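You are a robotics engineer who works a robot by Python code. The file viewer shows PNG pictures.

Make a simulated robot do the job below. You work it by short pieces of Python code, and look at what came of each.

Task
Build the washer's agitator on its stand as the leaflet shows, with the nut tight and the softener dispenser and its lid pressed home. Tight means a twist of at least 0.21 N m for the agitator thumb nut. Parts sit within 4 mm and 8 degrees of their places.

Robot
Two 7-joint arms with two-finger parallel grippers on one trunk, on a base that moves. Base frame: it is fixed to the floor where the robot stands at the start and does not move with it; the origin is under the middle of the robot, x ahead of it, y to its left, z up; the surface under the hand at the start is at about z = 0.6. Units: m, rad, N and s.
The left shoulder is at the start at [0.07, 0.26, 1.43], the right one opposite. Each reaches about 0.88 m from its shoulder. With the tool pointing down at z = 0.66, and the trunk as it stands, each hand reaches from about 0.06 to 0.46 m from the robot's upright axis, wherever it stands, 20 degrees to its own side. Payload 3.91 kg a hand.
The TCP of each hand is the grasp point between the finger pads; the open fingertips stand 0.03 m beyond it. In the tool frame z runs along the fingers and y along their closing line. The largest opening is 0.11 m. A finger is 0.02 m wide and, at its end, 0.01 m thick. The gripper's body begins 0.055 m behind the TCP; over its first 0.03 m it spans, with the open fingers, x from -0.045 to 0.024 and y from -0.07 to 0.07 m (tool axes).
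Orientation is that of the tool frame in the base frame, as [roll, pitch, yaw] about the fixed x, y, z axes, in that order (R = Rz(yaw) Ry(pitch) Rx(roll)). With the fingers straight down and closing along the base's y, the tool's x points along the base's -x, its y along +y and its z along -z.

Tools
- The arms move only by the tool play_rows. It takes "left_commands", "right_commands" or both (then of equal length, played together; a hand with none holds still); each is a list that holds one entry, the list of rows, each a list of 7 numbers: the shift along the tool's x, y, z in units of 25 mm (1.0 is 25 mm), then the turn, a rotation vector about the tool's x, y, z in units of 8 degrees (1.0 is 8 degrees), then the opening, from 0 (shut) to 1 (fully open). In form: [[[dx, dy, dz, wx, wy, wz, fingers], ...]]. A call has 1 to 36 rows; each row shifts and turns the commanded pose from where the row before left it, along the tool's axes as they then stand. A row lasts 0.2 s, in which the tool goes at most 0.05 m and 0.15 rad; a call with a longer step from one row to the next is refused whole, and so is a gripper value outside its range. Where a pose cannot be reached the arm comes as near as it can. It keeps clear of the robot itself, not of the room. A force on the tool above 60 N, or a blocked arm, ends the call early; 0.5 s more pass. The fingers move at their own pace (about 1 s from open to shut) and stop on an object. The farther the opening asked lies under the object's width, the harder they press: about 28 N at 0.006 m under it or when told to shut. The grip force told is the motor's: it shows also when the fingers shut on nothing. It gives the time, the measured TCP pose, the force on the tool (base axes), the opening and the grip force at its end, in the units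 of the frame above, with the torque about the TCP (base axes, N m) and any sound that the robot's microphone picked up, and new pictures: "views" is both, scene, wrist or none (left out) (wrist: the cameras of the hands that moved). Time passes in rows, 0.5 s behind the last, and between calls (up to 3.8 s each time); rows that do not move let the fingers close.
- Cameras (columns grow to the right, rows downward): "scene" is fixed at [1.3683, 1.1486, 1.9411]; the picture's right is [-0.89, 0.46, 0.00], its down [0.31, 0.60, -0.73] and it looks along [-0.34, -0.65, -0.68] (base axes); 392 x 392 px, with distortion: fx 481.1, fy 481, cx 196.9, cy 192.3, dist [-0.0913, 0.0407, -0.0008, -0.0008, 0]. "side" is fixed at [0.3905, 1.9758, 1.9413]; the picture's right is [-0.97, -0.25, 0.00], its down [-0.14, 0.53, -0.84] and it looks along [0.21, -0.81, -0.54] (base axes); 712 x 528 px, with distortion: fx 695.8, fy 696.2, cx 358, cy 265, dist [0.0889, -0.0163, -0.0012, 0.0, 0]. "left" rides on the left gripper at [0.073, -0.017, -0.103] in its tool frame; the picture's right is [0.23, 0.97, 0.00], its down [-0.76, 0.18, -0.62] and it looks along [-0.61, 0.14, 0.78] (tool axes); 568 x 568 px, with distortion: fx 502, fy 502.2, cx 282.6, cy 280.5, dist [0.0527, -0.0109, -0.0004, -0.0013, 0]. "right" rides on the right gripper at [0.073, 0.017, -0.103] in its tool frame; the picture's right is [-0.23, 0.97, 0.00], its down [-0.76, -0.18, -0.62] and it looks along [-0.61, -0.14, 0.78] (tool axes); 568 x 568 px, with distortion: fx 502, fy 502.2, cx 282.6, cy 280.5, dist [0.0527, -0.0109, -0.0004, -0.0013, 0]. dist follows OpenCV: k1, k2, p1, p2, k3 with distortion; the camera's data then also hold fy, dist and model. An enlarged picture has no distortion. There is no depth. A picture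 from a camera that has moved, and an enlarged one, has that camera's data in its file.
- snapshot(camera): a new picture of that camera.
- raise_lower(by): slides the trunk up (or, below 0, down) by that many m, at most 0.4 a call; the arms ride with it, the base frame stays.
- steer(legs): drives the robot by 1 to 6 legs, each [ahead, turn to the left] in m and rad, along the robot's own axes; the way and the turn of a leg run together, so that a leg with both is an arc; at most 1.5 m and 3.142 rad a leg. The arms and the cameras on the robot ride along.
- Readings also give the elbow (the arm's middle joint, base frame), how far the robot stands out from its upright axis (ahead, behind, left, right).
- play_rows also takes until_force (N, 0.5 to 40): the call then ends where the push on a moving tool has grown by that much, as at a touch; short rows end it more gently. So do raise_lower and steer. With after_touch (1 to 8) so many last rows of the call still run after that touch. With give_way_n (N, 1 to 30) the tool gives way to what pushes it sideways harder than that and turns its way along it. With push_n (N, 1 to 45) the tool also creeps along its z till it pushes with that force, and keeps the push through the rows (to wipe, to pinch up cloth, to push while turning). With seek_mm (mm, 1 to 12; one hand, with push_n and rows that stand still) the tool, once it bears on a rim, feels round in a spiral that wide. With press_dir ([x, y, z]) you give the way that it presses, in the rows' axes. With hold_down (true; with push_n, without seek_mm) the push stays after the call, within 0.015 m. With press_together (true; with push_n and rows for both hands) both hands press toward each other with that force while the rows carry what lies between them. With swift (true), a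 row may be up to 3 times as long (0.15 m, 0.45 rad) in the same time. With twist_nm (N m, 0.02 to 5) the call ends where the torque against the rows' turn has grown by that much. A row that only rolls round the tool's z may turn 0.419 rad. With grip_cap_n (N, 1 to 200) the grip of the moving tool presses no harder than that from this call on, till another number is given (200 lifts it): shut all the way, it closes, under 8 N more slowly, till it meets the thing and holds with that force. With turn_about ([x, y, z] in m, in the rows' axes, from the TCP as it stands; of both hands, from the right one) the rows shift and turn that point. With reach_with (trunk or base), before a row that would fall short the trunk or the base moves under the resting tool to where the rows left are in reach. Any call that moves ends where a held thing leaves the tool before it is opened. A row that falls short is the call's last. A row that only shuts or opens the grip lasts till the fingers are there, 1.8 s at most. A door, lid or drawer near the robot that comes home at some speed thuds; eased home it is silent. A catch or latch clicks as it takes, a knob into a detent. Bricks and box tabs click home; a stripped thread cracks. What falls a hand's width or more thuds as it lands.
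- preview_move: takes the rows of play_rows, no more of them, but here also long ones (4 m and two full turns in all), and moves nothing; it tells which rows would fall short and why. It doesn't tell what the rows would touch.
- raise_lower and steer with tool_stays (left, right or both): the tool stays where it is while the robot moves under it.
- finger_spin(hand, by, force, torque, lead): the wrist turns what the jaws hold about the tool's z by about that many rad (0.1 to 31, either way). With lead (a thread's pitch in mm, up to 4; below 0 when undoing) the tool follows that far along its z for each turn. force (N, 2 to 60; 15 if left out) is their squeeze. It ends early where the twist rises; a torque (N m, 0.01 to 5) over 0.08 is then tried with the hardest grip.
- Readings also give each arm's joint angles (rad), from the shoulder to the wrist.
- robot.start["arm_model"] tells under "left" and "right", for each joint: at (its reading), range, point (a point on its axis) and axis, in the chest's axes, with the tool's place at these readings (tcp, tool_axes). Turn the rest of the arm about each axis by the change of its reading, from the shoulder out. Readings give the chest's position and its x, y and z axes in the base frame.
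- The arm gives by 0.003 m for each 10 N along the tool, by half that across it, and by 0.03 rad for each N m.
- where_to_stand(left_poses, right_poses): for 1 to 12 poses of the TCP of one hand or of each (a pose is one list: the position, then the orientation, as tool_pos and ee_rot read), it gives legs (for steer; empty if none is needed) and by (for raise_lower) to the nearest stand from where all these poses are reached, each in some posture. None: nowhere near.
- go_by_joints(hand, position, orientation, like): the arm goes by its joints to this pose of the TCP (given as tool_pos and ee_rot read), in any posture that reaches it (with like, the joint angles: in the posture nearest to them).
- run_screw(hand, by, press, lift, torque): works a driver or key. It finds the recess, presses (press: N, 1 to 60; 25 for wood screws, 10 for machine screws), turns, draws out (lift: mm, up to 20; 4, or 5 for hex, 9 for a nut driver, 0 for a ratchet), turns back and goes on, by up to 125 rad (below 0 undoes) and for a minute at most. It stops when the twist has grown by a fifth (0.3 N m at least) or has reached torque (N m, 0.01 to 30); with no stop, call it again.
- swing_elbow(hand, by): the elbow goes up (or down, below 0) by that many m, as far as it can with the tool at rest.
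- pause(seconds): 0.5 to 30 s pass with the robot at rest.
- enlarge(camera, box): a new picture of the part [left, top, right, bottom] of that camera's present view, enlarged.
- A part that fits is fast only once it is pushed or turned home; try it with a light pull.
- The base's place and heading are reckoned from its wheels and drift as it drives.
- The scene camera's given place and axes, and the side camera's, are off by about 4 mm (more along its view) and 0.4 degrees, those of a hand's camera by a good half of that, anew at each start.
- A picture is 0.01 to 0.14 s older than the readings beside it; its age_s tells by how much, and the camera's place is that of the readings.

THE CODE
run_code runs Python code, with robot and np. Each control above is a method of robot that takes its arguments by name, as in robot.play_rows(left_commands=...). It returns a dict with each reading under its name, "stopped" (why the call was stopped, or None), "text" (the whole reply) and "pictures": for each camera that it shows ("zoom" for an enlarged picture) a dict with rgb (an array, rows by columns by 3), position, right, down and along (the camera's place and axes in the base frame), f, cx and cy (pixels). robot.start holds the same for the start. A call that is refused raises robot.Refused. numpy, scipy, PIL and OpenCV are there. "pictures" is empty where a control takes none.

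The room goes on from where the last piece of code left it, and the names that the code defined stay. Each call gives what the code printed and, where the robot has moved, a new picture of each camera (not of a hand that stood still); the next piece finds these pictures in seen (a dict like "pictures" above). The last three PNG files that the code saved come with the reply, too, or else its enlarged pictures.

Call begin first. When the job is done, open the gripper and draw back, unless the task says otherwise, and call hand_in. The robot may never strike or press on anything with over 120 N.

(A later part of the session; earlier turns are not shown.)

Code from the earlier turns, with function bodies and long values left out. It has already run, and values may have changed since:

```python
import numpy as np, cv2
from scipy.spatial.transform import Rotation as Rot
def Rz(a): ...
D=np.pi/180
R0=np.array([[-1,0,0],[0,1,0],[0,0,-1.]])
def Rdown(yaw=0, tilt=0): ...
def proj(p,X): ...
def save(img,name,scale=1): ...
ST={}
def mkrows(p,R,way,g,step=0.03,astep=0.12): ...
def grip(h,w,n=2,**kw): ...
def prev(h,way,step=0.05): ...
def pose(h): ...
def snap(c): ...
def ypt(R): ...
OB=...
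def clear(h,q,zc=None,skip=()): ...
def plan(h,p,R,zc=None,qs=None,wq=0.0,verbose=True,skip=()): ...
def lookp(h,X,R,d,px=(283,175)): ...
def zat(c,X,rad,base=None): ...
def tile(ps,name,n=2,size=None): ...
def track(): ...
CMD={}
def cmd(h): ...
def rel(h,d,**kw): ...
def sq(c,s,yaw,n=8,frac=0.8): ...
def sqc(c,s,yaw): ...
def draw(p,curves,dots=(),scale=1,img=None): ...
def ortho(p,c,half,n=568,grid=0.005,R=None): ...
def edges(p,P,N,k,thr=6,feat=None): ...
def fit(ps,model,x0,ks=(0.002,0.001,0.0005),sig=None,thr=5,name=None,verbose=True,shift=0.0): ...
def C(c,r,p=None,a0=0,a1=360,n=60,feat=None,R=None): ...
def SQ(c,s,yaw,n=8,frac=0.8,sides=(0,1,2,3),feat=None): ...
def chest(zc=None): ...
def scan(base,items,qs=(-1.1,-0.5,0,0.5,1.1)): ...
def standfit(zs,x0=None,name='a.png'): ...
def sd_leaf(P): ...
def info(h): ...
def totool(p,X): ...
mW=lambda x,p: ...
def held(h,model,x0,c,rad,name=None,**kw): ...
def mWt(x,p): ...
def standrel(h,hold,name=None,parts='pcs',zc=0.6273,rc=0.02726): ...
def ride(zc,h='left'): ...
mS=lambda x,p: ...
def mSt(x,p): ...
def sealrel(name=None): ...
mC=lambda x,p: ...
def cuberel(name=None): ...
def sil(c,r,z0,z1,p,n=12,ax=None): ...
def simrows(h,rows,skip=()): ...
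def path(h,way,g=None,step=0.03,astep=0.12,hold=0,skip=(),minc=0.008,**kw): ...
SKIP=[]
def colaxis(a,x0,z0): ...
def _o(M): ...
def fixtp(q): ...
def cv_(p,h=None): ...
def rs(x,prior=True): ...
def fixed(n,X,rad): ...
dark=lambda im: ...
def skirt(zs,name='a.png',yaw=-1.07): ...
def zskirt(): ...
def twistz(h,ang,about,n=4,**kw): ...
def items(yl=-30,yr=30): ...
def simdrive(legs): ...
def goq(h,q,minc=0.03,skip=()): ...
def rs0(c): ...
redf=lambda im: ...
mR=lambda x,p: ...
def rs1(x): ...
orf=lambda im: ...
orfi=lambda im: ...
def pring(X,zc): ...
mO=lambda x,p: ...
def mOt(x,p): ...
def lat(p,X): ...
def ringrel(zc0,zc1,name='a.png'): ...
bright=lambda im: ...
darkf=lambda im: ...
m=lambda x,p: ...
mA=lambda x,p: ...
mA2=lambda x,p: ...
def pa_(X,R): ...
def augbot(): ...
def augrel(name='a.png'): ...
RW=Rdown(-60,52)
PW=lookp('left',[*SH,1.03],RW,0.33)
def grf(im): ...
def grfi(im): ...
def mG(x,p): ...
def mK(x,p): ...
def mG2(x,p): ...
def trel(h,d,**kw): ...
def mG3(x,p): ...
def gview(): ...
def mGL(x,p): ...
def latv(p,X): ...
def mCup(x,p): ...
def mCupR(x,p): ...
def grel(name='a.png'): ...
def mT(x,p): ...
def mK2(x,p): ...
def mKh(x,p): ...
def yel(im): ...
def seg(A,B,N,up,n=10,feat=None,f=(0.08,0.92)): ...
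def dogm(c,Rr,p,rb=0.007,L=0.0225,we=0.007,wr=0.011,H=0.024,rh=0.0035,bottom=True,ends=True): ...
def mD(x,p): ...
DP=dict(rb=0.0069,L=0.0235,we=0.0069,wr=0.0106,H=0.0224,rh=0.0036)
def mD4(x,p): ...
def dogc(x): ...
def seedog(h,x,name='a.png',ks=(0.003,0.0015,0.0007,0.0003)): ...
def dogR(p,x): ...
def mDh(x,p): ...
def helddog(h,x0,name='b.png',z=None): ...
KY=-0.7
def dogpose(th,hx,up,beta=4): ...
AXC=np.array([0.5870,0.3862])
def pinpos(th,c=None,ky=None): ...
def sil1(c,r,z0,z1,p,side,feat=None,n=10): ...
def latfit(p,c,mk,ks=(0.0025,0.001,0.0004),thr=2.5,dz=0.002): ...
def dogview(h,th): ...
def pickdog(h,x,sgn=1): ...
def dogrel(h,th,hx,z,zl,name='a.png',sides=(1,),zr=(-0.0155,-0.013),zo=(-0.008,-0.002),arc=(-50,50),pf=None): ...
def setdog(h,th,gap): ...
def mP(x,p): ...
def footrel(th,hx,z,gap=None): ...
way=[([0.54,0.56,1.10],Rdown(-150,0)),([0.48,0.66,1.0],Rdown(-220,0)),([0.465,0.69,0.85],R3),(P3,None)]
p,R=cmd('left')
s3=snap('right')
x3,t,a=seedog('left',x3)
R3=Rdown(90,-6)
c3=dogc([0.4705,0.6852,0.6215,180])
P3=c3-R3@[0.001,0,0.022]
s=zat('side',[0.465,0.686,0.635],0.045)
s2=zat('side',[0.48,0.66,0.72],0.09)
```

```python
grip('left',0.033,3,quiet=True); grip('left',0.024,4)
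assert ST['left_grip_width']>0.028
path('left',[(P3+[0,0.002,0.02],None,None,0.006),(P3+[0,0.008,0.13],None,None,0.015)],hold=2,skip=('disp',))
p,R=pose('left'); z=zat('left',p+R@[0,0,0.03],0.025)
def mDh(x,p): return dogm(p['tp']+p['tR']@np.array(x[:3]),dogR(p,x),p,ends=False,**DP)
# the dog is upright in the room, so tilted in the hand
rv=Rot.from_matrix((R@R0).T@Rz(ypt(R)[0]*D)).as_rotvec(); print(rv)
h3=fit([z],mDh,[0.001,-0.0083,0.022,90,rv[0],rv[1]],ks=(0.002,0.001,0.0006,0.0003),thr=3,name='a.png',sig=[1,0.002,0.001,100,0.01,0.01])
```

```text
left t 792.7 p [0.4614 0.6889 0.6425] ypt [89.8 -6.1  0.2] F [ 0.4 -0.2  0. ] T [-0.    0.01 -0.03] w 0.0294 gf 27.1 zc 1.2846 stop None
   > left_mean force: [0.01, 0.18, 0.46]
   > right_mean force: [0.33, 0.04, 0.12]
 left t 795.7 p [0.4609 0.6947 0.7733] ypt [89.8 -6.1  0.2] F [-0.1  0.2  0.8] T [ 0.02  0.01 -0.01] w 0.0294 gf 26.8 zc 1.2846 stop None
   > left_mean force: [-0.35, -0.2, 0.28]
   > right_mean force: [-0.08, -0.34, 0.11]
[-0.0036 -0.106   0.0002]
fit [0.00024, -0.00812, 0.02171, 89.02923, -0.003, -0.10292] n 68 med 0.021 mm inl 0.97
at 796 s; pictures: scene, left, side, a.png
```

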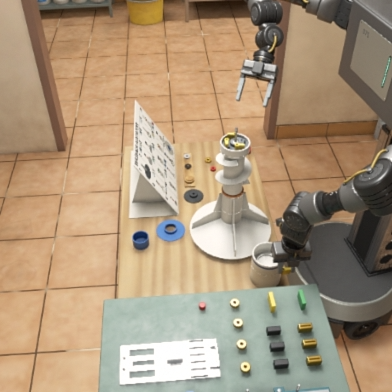

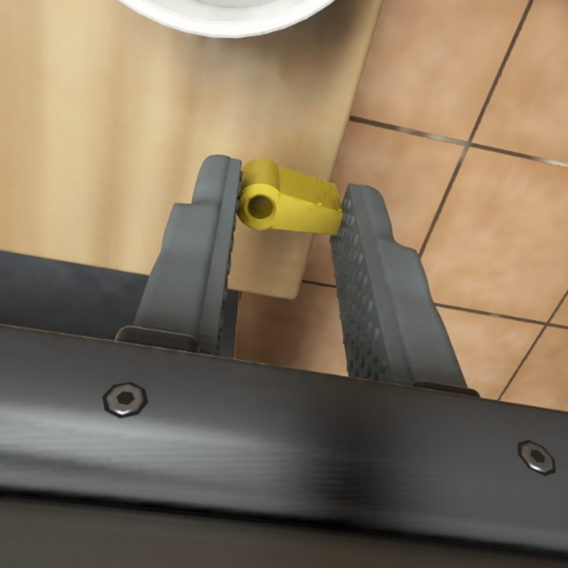

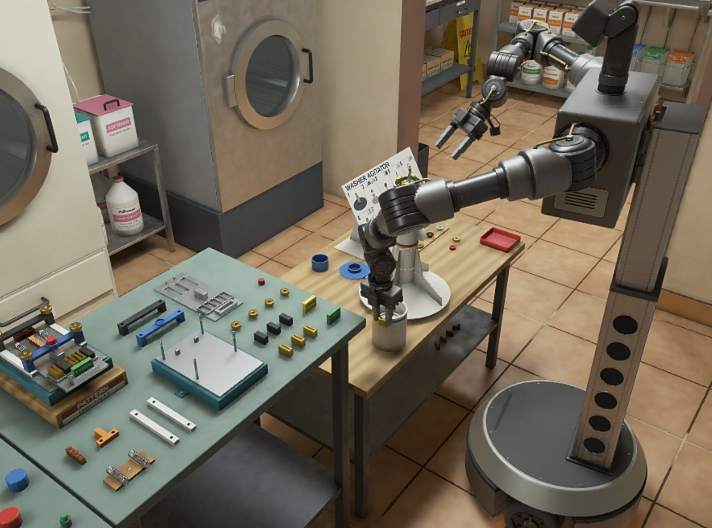

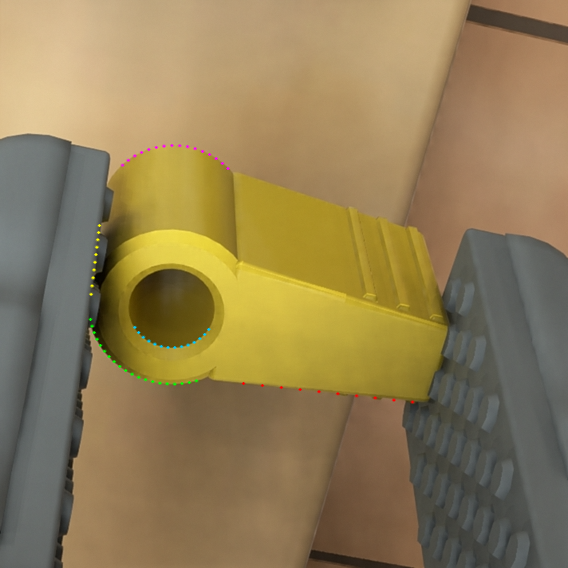

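```python
h3[3]=89.5
M3=R0@Rot.from_rotvec([h3[4],h3[5],0]).as_matrix()@Rz(h3[3]*D)   # dog axes in the tool frame
B3=h3[:3]+M3@[0,0,-0.022]; print(B3)
R=Rz((180+KY+85)*D)@M3.T; P=pinpos(180)+[0,0,0.008]-R@B3; print(P,ypt(R))
CMD.pop('right',None)
RWr=Rdown(72,45); PWr2=lookp('right',[0.565,0.386,1.03],RWr,0.32,px=(283,140)); print(PWr2)
path('right',[(PWr2,RWr)],step=0.02); info('right')
way=[([0.465,0.69,0.87],None),([0.48,0.64,1.0],Rdown(-220,-3)),([0.53,0.53,1.125],R),([P[0]-0.005,P[1],1.125],None),(P,None)]
prev('left',way)
```

```text
[-0.002  -0.0082  0.0436]
[0.5551 0.3788 1.0741] [174.8089  -5.897    0.1727]
[0.5022 0.2282 1.131 ]
 right t 796.8 p [0.5013 0.2254 1.1313] ypt [72.1 44.9 -0.1] F [-0.6  0.6 -0.7] T [ 0.01 -0.04  0.01] w 0.0797 gf 0.1 zc 1.2846 stop None
   q [1.749, 0.934, -1.646, 2.416, -0.813, -0.188, 1.941] (0.217, 'agi', 11)
every row is in reach
at 797 s; pictures: scene, right, side
```

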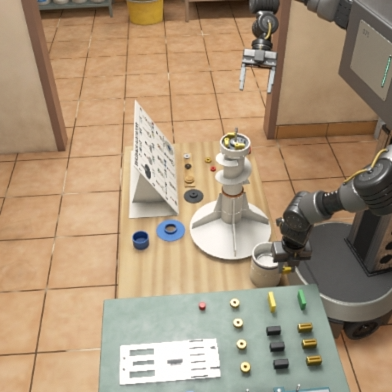

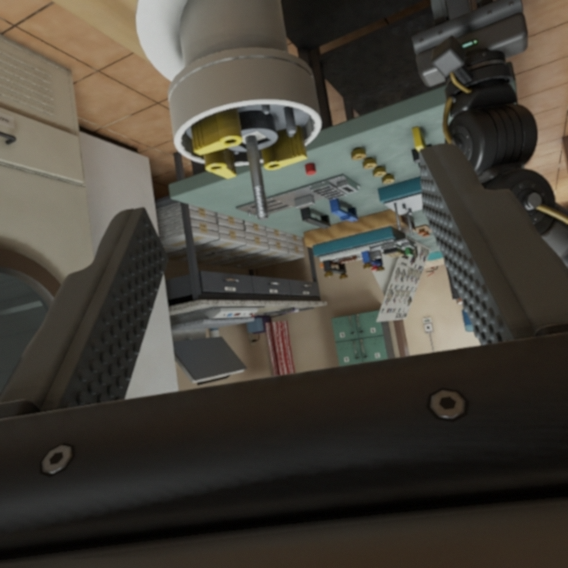

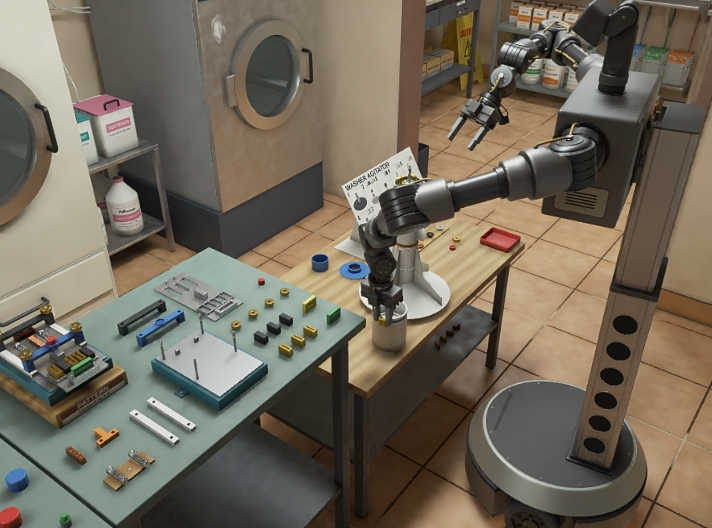

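```python
path('left',way[:3],step=0.025,hold=1); info('left')
CMD.pop('left',None); SKIP[:]=['agi','agis','agi3']
path('left',[([P[0]-0.005,P[1],1.122],R),(P,R,None,0.008)],step=0.02,hold=2); info('left')
z,zl=dogview('left',180); tile([z,zl],'b.png')
for s in (1,-1): print(s,proj(zl,sil1(pinpos(180),0.0069,1.03,1.04,zl,s)[0][0]))
```

```text
left t 801.2 p [0.5289 0.5307 1.1252] ypt [174.8  -5.9   0.1] F [ 0.8  0.2 -0.6] T [-0.04  0.03  0.  ] w 0.0294 gf 27.9 zc 1.2853 stop None
   q [2.046, 0.358, -1.943, 1.85, -1.22, 0.276, -0.354] (0.147, 'agis', 15)
 left t 804.7 p [0.5542 0.3781 1.0731] ypt [174.8  -5.9   0.1] F [ 0.1 -0.1 -0.3] T [-0.02 -0.03  0.03] w 0.0294 gf 27.0 zc 1.2859 stop None
   > left_mean force: [-0.18, 0.32, -0.06]
   > right_mean force: [-0.5, -0.24, 0.32]
   q [1.915, -0.033, -1.923, 1.571, -1.18, 0.243, -0.223] (0.06, 'agis', 13)
1 [220.2145 328.5246]
-1 [359.0111 303.2618]
at 805 s; pictures: scene, left, side, b.png
```

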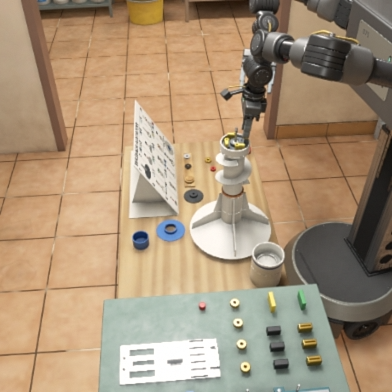

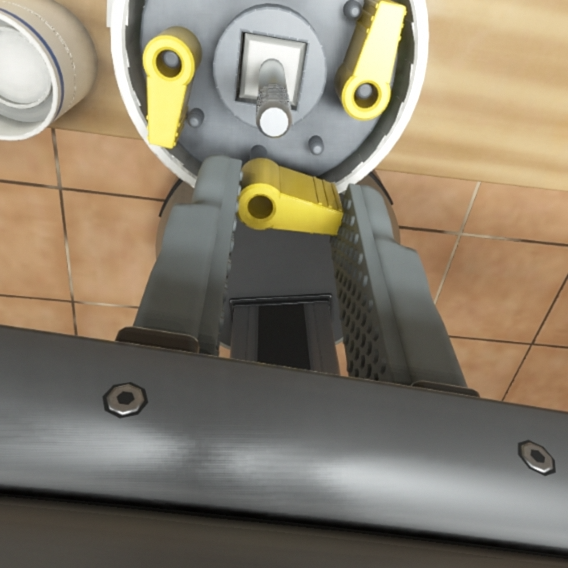

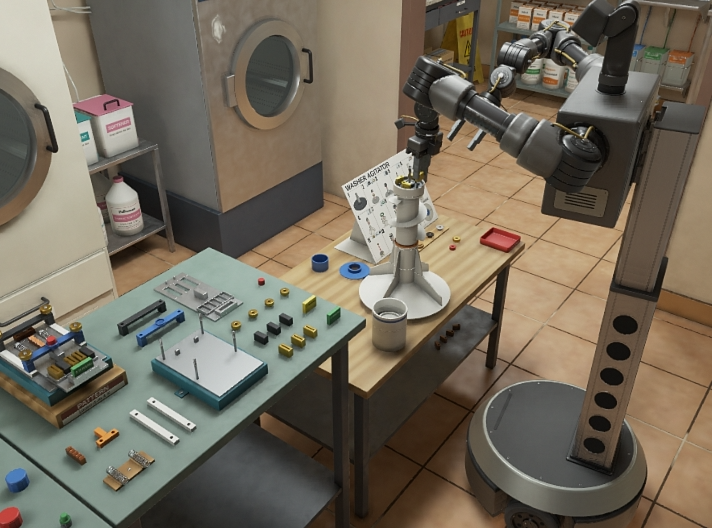

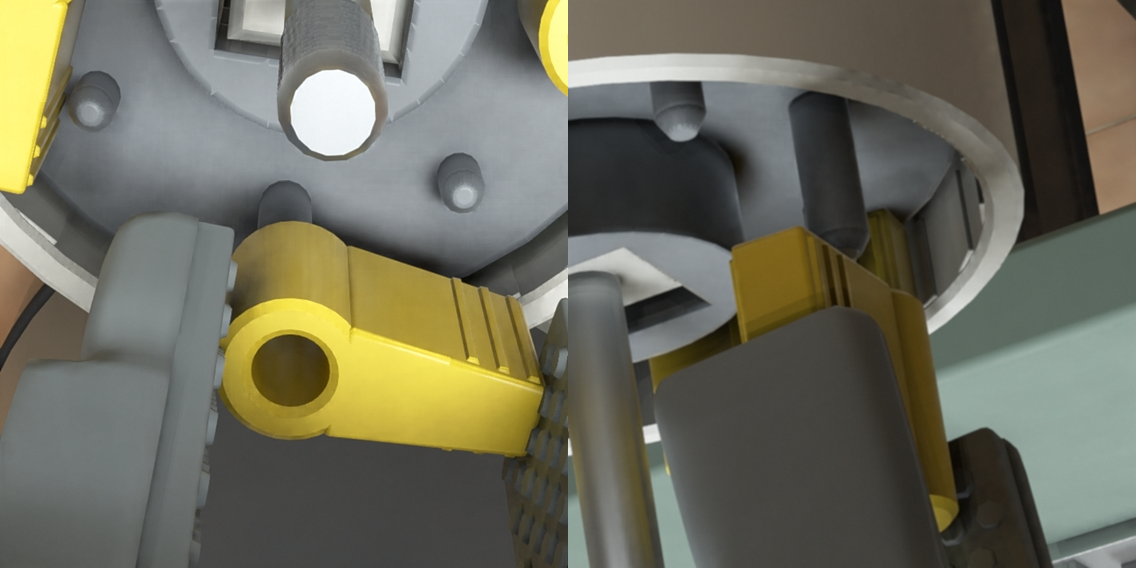

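```python
hx3=[B3[0],B3[1],B3[2]-0.022]
d,gap=dogrel('left',180,hx3,z,zl,sides=(-1,),arc=(-75,-35),name='b.png',zo=(-0.012,-0.004))
d2,im=footrel(180,hx3,z)
```

```text
lat -0.0011 -0.0001 -> move [0.0006 0.0012] gap 0.0074 own gap 0.0064 cond 0.9
own camera: move [0.0009 0.0012]
at 805 s; pictures: b.png
```

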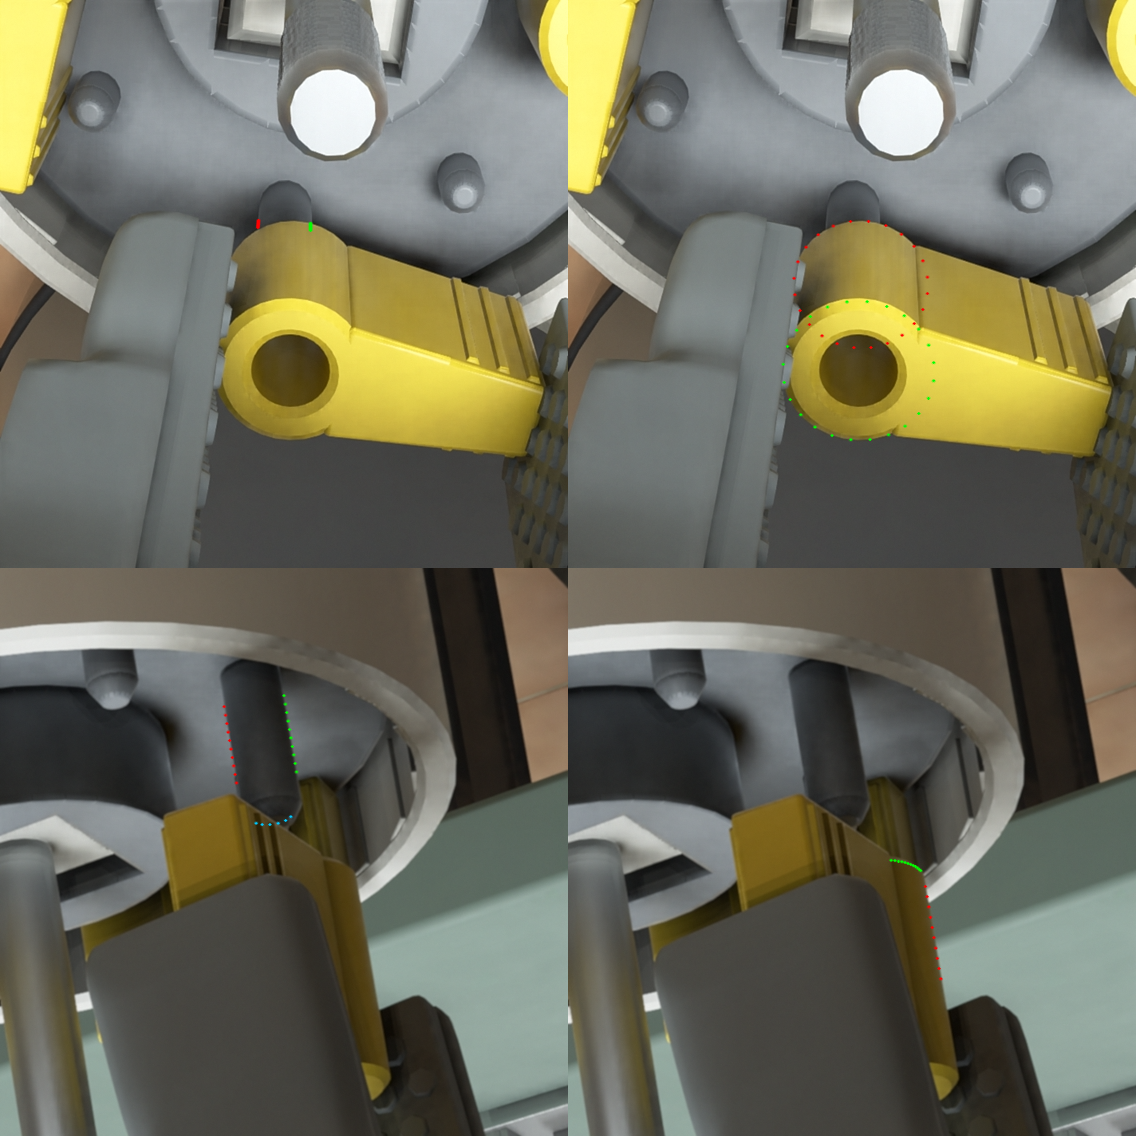

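```python
rel('left',[0.0005,0.0009,-0.004],step=0.003,hold=2,until_force=4)
z,zl=dogview('left',180)
d,gap=dogrel('left',180,hx3,z,zl,sides=(-1,),arc=(-75,-35),name='b.png',zo=(-0.013,-0.007),zr=(-0.017,-0.0155))
d2,im=footrel(180,hx3,z)
```

```text
left t 805.7 p [0.5555 0.3787 1.07  ] ypt [174.8  -5.9   0.1] F [ 0.6  0.5 -1. ] T [ 0.02 -0.02 -0.02] w 0.0294 gf 27.4 zc 1.2859 stop None
   > left_mean force: [0.2, -0.07, 0.36]
   > right_mean force: [-0.05, 0.06, 0.01]
lat -0.0005 0.0003 -> move [-0.0001  0.0005] gap 0.0055 own gap 0.0044 cond 0.9
own camera: move [-0.0006  0.0006]
at 806 s; pictures: scene, left, side, b.png
```

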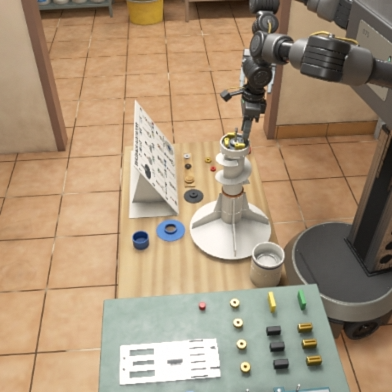

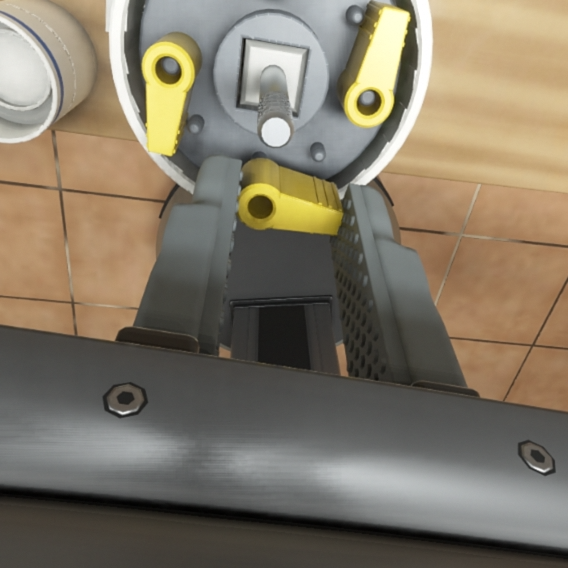

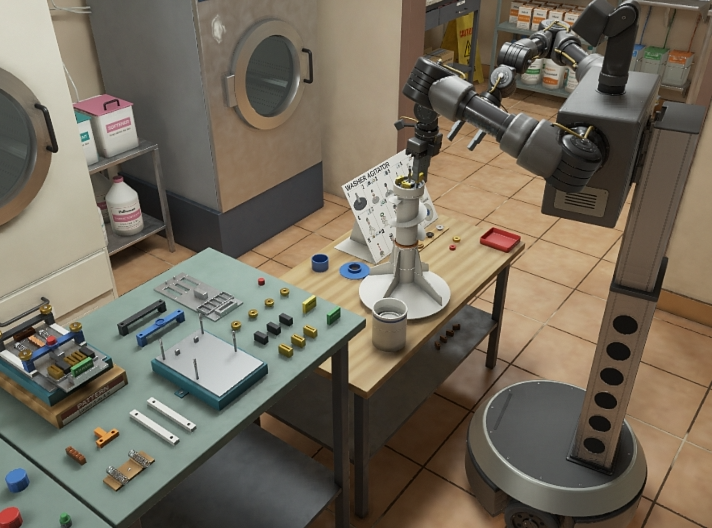

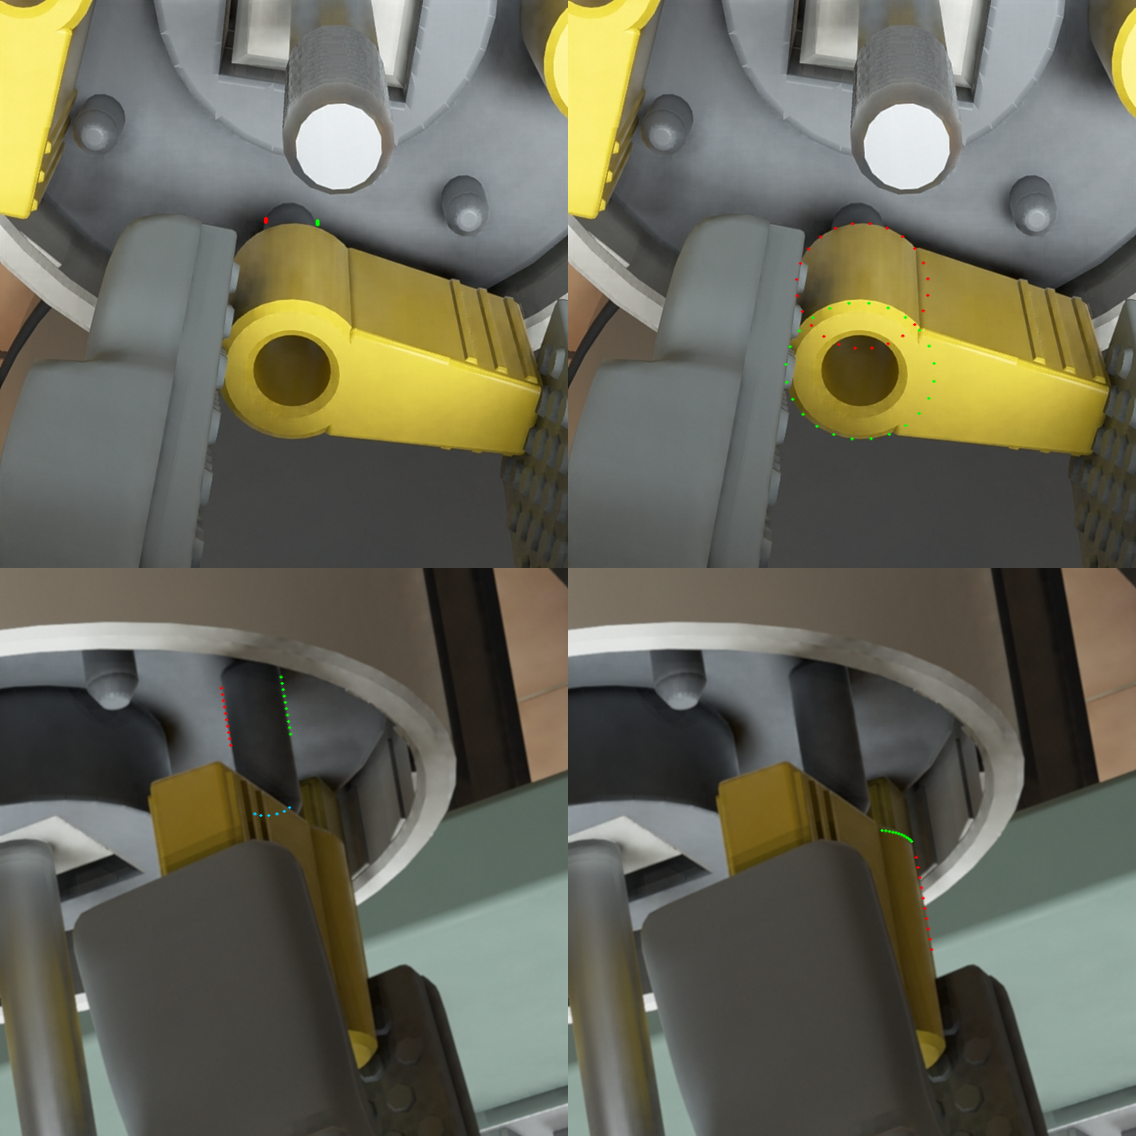

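```python
rel('left',[-0.0002,0.0004,-0.001],step=0.003,hold=1,quiet=True)
xe=setdog('left',180,0.0024)
```

```text
left t 809.0 p [0.5554 0.3779 1.0495] ypt [174.8  -5.9   0. ] F [ 1.1 -0.3  0.2] T [ 0.02 -0.04  0.02] w 0.0294 gf 27.4 zc 1.2858 stop stopped in row 12 (left hand): the force on the tool changed by as much as was asked; the commanded pose now lies on the row's line, as far along as the tool got
   > stopped in row 12 (left hand): the force on the tool changed by as much as was asked; the commanded pose now lies on the row's line, as far along as the tool got
went 0.018799999999999928 expected 0.0182
fit [0.56075, 0.3854, 1.0299, 264.53618] n 82 med 0.070 mm inl 0.93
at 812 s; pictures: scene, left, side, a.png
```

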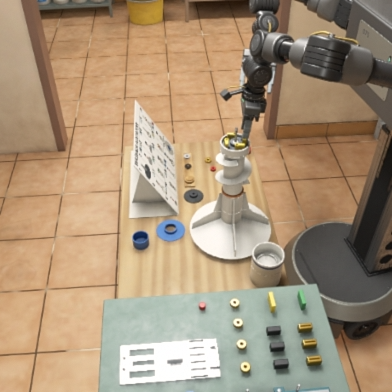

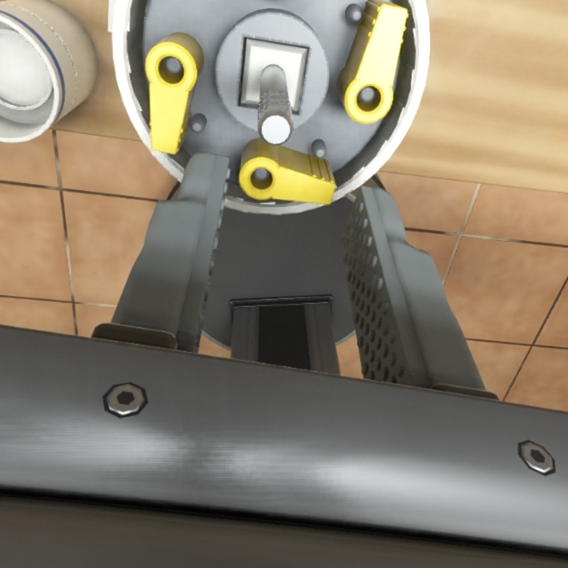

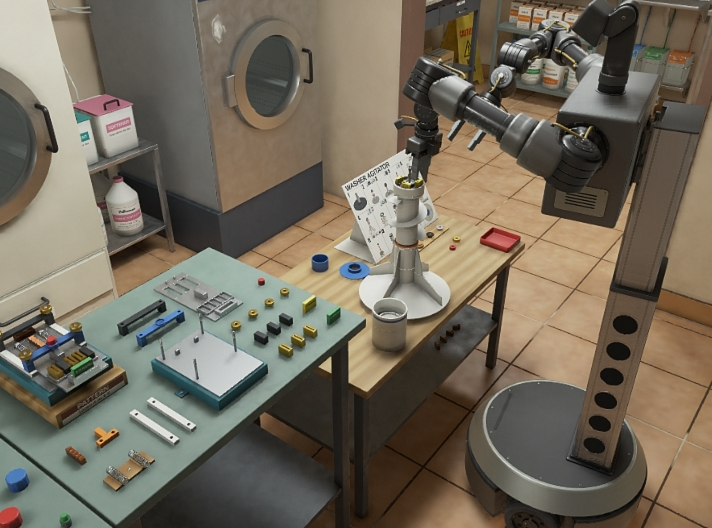

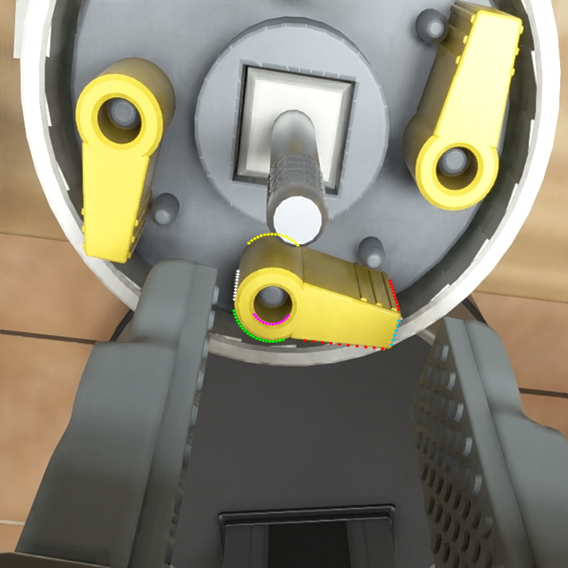

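```python
rel('left',[0,0,0.05],step=0.02,quiet=True)
Rv=Rdown(175,-10); Pv=lookp('left',[*AXC,1.025],Rv,0.24,px=(283,140)); print(Pv)
path('left',[(Pv,Rv)],g=0.08/0.11,hold=2)
z=zat('left',[*AXC,1.025],0.055)
ims=[]
for th in(0,90,180,270):
    x=fit([z],lambda x,p:dogm(x[:3],Rz(x[3]*D),p,bottom=False,**DP),[*pinpos(th)[:2],1.0295,th+84.5],ks=(0.002,0.001,0.0004),thr=3,sig=[1,1,0.001,100])
tile([z,ortho(z,[*AXC,1.029],0.052,grid=0)],'a.png')
print(PW,ypt(RW))
way=[([0.53,0.52,1.14],Rdown(-120,10)),(PW,RW)]
prev('left',way)
```

```text
[0.5847 0.3908 1.1439]
 left t 813.6 p [0.5863 0.3914 1.1441] ypt [174.6  -9.8  -0.1] F [-0.3 -0.5  0.2] T [ 0.02  0.01 -0.02] w 0.0801 gf 0.0 zc 1.2859 stop None
   > left_mean force: [0.12, -0.09, -0.37]
   > right_mean force: [-0.24, 0.51, -0.01]
fit [0.61724, 0.38613, 1.02996, 85.60201] n 50 med 0.040 mm inl 1.00
fit [0.58868, 0.4144, 1.03006, 174.42882] n 50 med 0.070 mm inl 0.98
fit [0.56027, 0.38611, 1.02981, 264.4085] n 50 med 0.052 mm inl 1.00
fit [0.5884, 0.35781, 1.03008, 355.54076] n 48 med 0.099 mm inl 0.92
[0.4753 0.5464 1.0917] [-60.  52.   0.]
every row is in reach
at 814 s; pictures: scene, left, side, a.png
```

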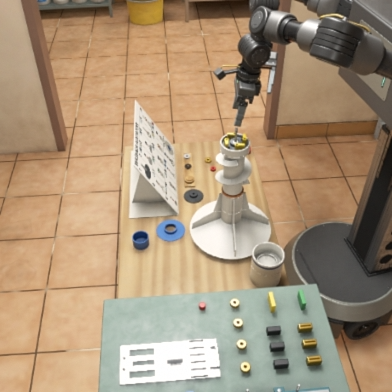

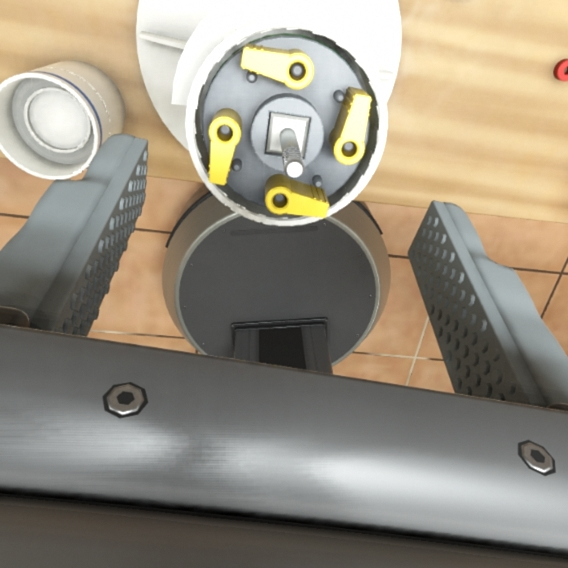

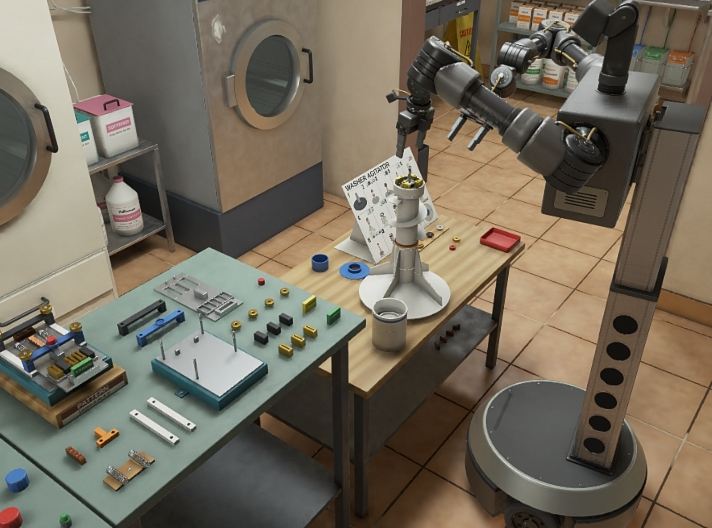

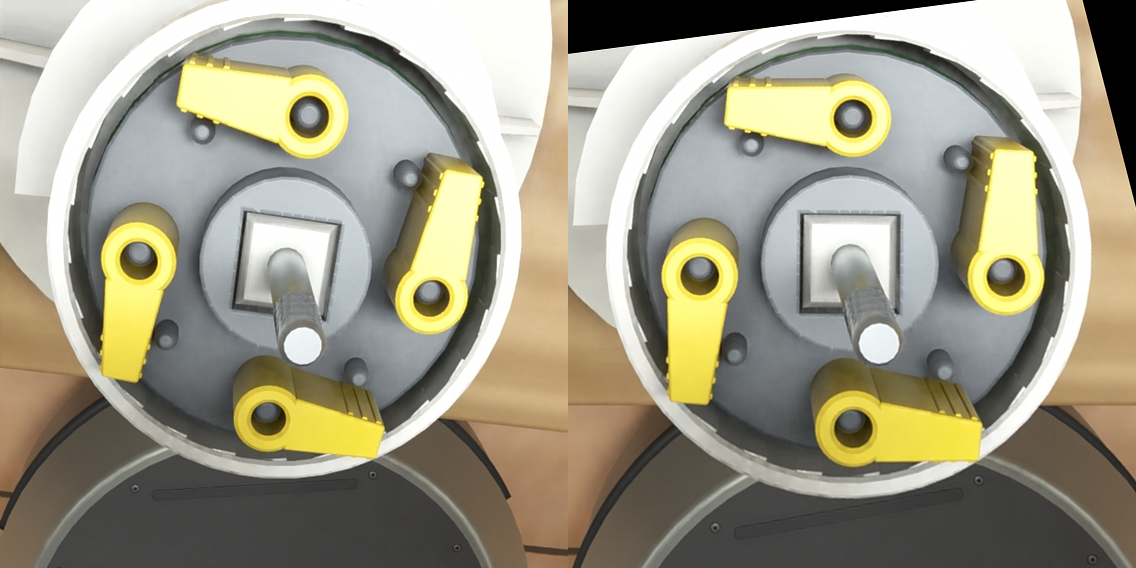

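```python
path('left',way,step=0.025,g=1.0); info('left')
SKIP[:]=[]
RS=np.array([0.6111,0.0292,0.611])
CMD.pop('right',None)
way=[([0.52,0.15,1.05],Rdown(60,10)),([0.54,0.08,0.82],Rdown(50,0)),(RS+[0,0,0.06],Rdown(50,0))]
prev('right',way+[(RS+[0,0,0.022],None)])
path('right',way,step=0.03,g=0.036/0.11,hold=2); info('right')
z=zat('right',RS,0.02); SV=[z]
print(mR([0,0,0,0,0,0,0],z) is None if False else '')
def redi(im): return -redf(im)
print(redf(np.array([[[200.,50,50]]])))
save(z['rgb'],'a.png')
```

```text
left t 818.4 p [0.4749 0.5471 1.0935] ypt [-60.2  52.2   0.1] F [ 0.  -0.5  0.4] T [ 0.01  0.02 -0.01] w 0.11 gf 0.0 zc 1.2872 stop None
   q [1.517, 1.047, -1.623, 2.222, -0.599, -0.01, 1.475] (0.206, 'agi', 12)
every row is in reach
 right t 823.2 p [0.6116 0.0318 0.6711] ypt [50.1  0.2 -0. ] F [-0.   0.1  0.4] T [-0.04  0.02  0.02] w 0.0361 gf 0.0 zc 1.2891 stop None
   > left_mean force: [0.25, 0.03, 0.17]
   > right_mean force: [0.35, -0.1, -0.22]
   q [1.082, 0.489, -2.084, 0.946, -0.719, 0.03, 1.461] (0.126, 'table', 15)

[[-135.]]
at 823 s; pictures: scene, right, left, side, a.png
```

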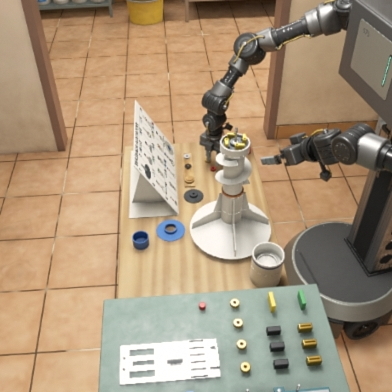

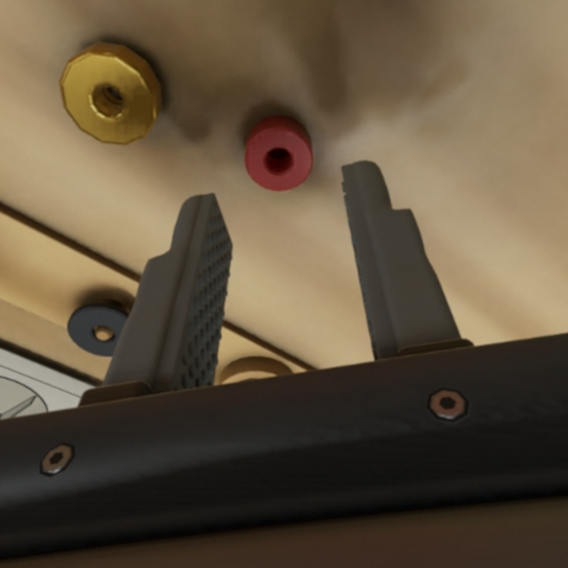

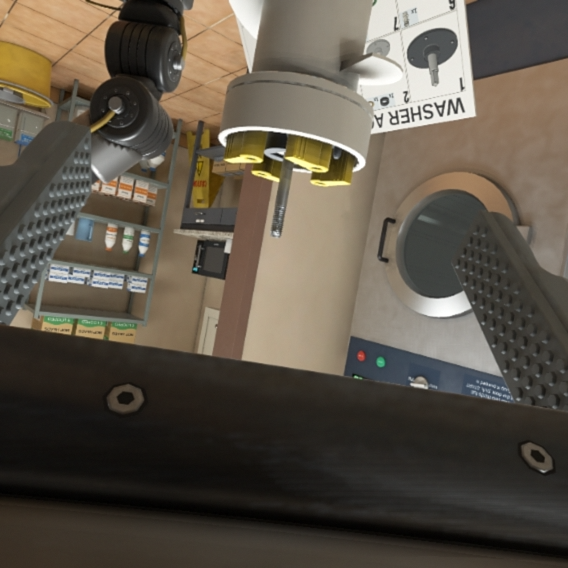

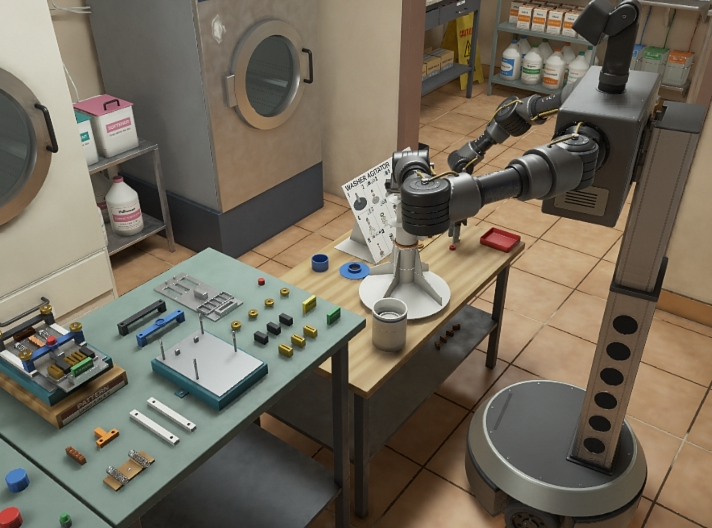

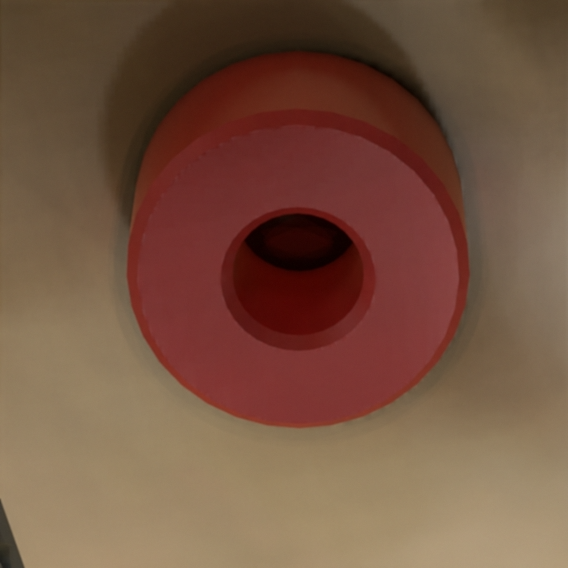

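```python
NV=[zat('right',[0.628,-0.025,0.61],0.025)]
def cylm(c,r,H,p,feat,Rr=None,ch=0.0007,far=(110,250),near=(-55,55)):
    c=np.array(c,float); up=np.array([0,0,1.]) if Rr is None else Rr[:,2]
    return [C(c-up*ch,r,p,*far,feat=feat,R=Rr,n=30),C(c-up*(H-ch),r,p,*near,feat=feat,R=Rr,n=24)]
def mSp(x,p): return cylm(x[:3],0.0117,0.0115,p,redf)
xs=fit([z],mSp,RS,sig=[1,1,0.001],name='a.png'); t=totool(z,xs); print(t)
trel('right',[0.8*t[0],0.8*t[1],t[2]-0.035],step=0.008,hold=2,quiet=True)
z=zat('right',xs,0.02); xs=fit([z],mSp,xs,sig=[1,1,0.001],name='a.png'); t=totool(z,xs); print(t)
trel('right',[0.8*t[0],0.8*t[1],t[2]-0.0238],step=0.004,hold=2,until_force=5)
z=zat('right',xs,0.02); xs=fit([z],mSp,xs,sig=[1,1,0.001],name='a.png'); t=totool(z,xs); print(t)
assert abs(t[0])<0.002 and abs(t[1])<0.002 and abs(t[2]-0.0238)<0.002
grip('right',0.027,2,quiet=True); grip('right',0.017,4)
rel('right',[0,0,0.025],step=0.008,hold=2,quiet=True)
p,R=pose('right'); z=zat('right',p+R@[0,0,0.028],0.02)
def mSph(x,p): return cylm(p['tp']+p['tR']@np.array(x[:3]),0.0117,0.0115,p,redf,Rr=p['tR']@R0,far=(125,235),near=(-50,50))
hs=fit([z],mSph,[t[0],0,t[2]],sig=[1,1,0.0005],name='b.png')
```

```text
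fit [0.60905, 0.02886, 0.61415] n 51 med 0.078 mm inl 1.00
[ 0.0021 -0.0013  0.0575]
fit [0.60975, 0.02856, 0.61425] n 52 med 0.014 mm inl 1.00
[-0.0001  0.0009  0.034 ]
 right t 825.5 p [0.6107 0.0262 0.6388] ypt [50.1  0.2 -0. ] F [-0.7 -0.6  1. ] T [0.01 0.02 0.03] w 0.0361 gf 0.1 zc 1.287 stop None
   > left_mean force: [-0.29, -0.11, -0.1]
   > right_mean force: [-0.16, -0.02, -0.12]
fit [0.60912, 0.0295, 0.61365] n 50 med 0.014 mm inl 1.00
[0.0003 0.0008 0.0238]
 right t 827.4 p [0.6109 0.0264 0.6385] ypt [49.5  0.2  0.1] F [ 0.1 -0.5  0.7] T [ 0.02 -0.02  0.02] w 0.0223 gf 27.1 zc 1.287 stop None
   > left_mean force: [-0.04, 0.19, -0.14]
   > right_mean force: [-0.24, -0.1, 0.21]
fit [0.00034, 0.0003, 0.02387] n 54 med 0.012 mm inl 1.00
at 829 s; pictures: scene, right, side, a.png, b.png
```

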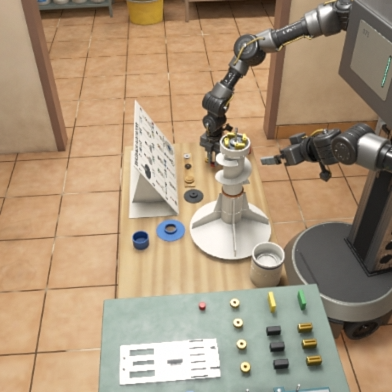

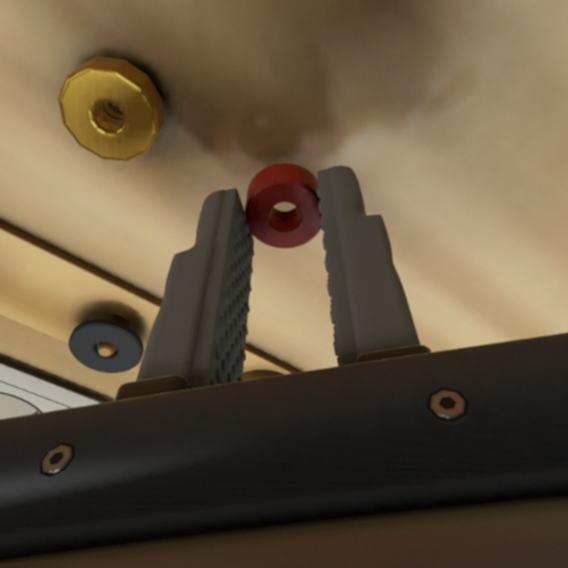

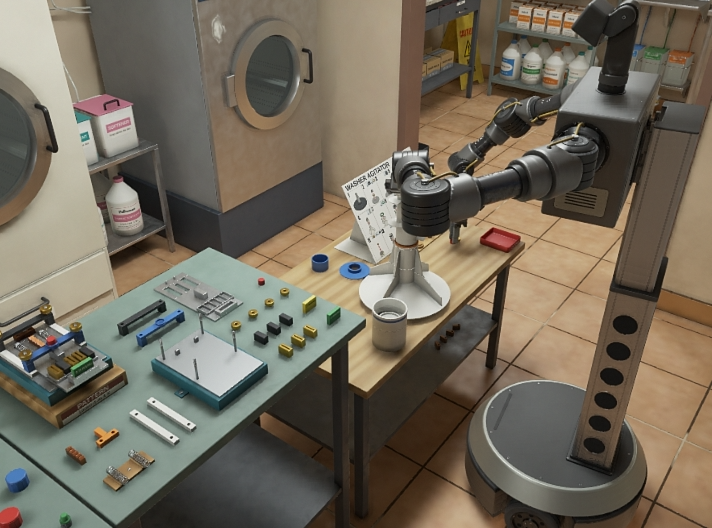

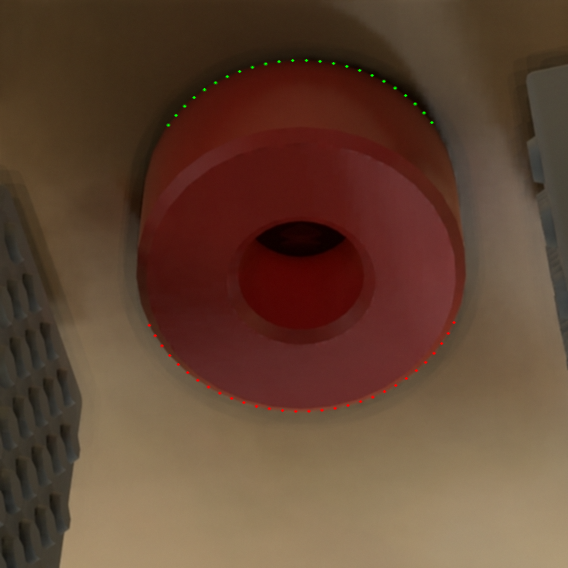

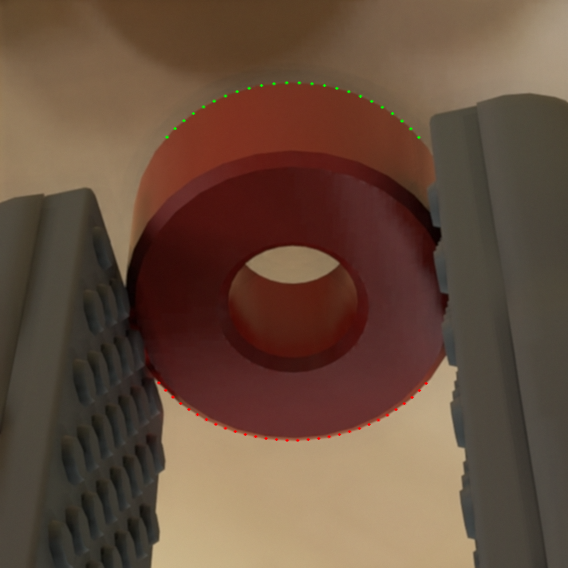

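```python
RT=Rdown(50,0)
path('right',[([0.55,0.06,0.80],RT),([0.52,0.15,1.0],None),([0.55,0.26,1.125],None)],step=0.03,hold=1,quiet=True)
CMD.pop('right',None); SKIP[:]=['agi','agis','agi3']
path('right',[([*AXC,1.125],RT),([*AXC,1.115],RT,None,0.005)],step=0.02,hold=2); info('right')
TIP=np.array([*AXC,1.071])
def tview(rad=0.02,dz=0.004): return zat('right',TIP+[0,0,dz],rad),zat('left',TIP+[0.002,-0.001,dz],rad)
z,zl=tview(0.022); tile([z,zl],'a.png')
```

```text
right t 835.7 p [0.5857 0.3877 1.1146] ypt [49.9 -0.3 -0.2] F [-0.1  0.1  0. ] T [-0.01 -0.   -0.01] w 0.0223 gf 27.5 zc 1.2845 stop None
   > left_mean force: [-0.05, -0.15, 0.04]
   > right_mean force: [0.02, -0.12, -0.78]
   q [1.988, -0.08, -1.993, 1.326, -1.232, 0.511, 2.276] (0.095, 'agis', 13)
at 836 s; pictures: scene, right, side, a.png
```

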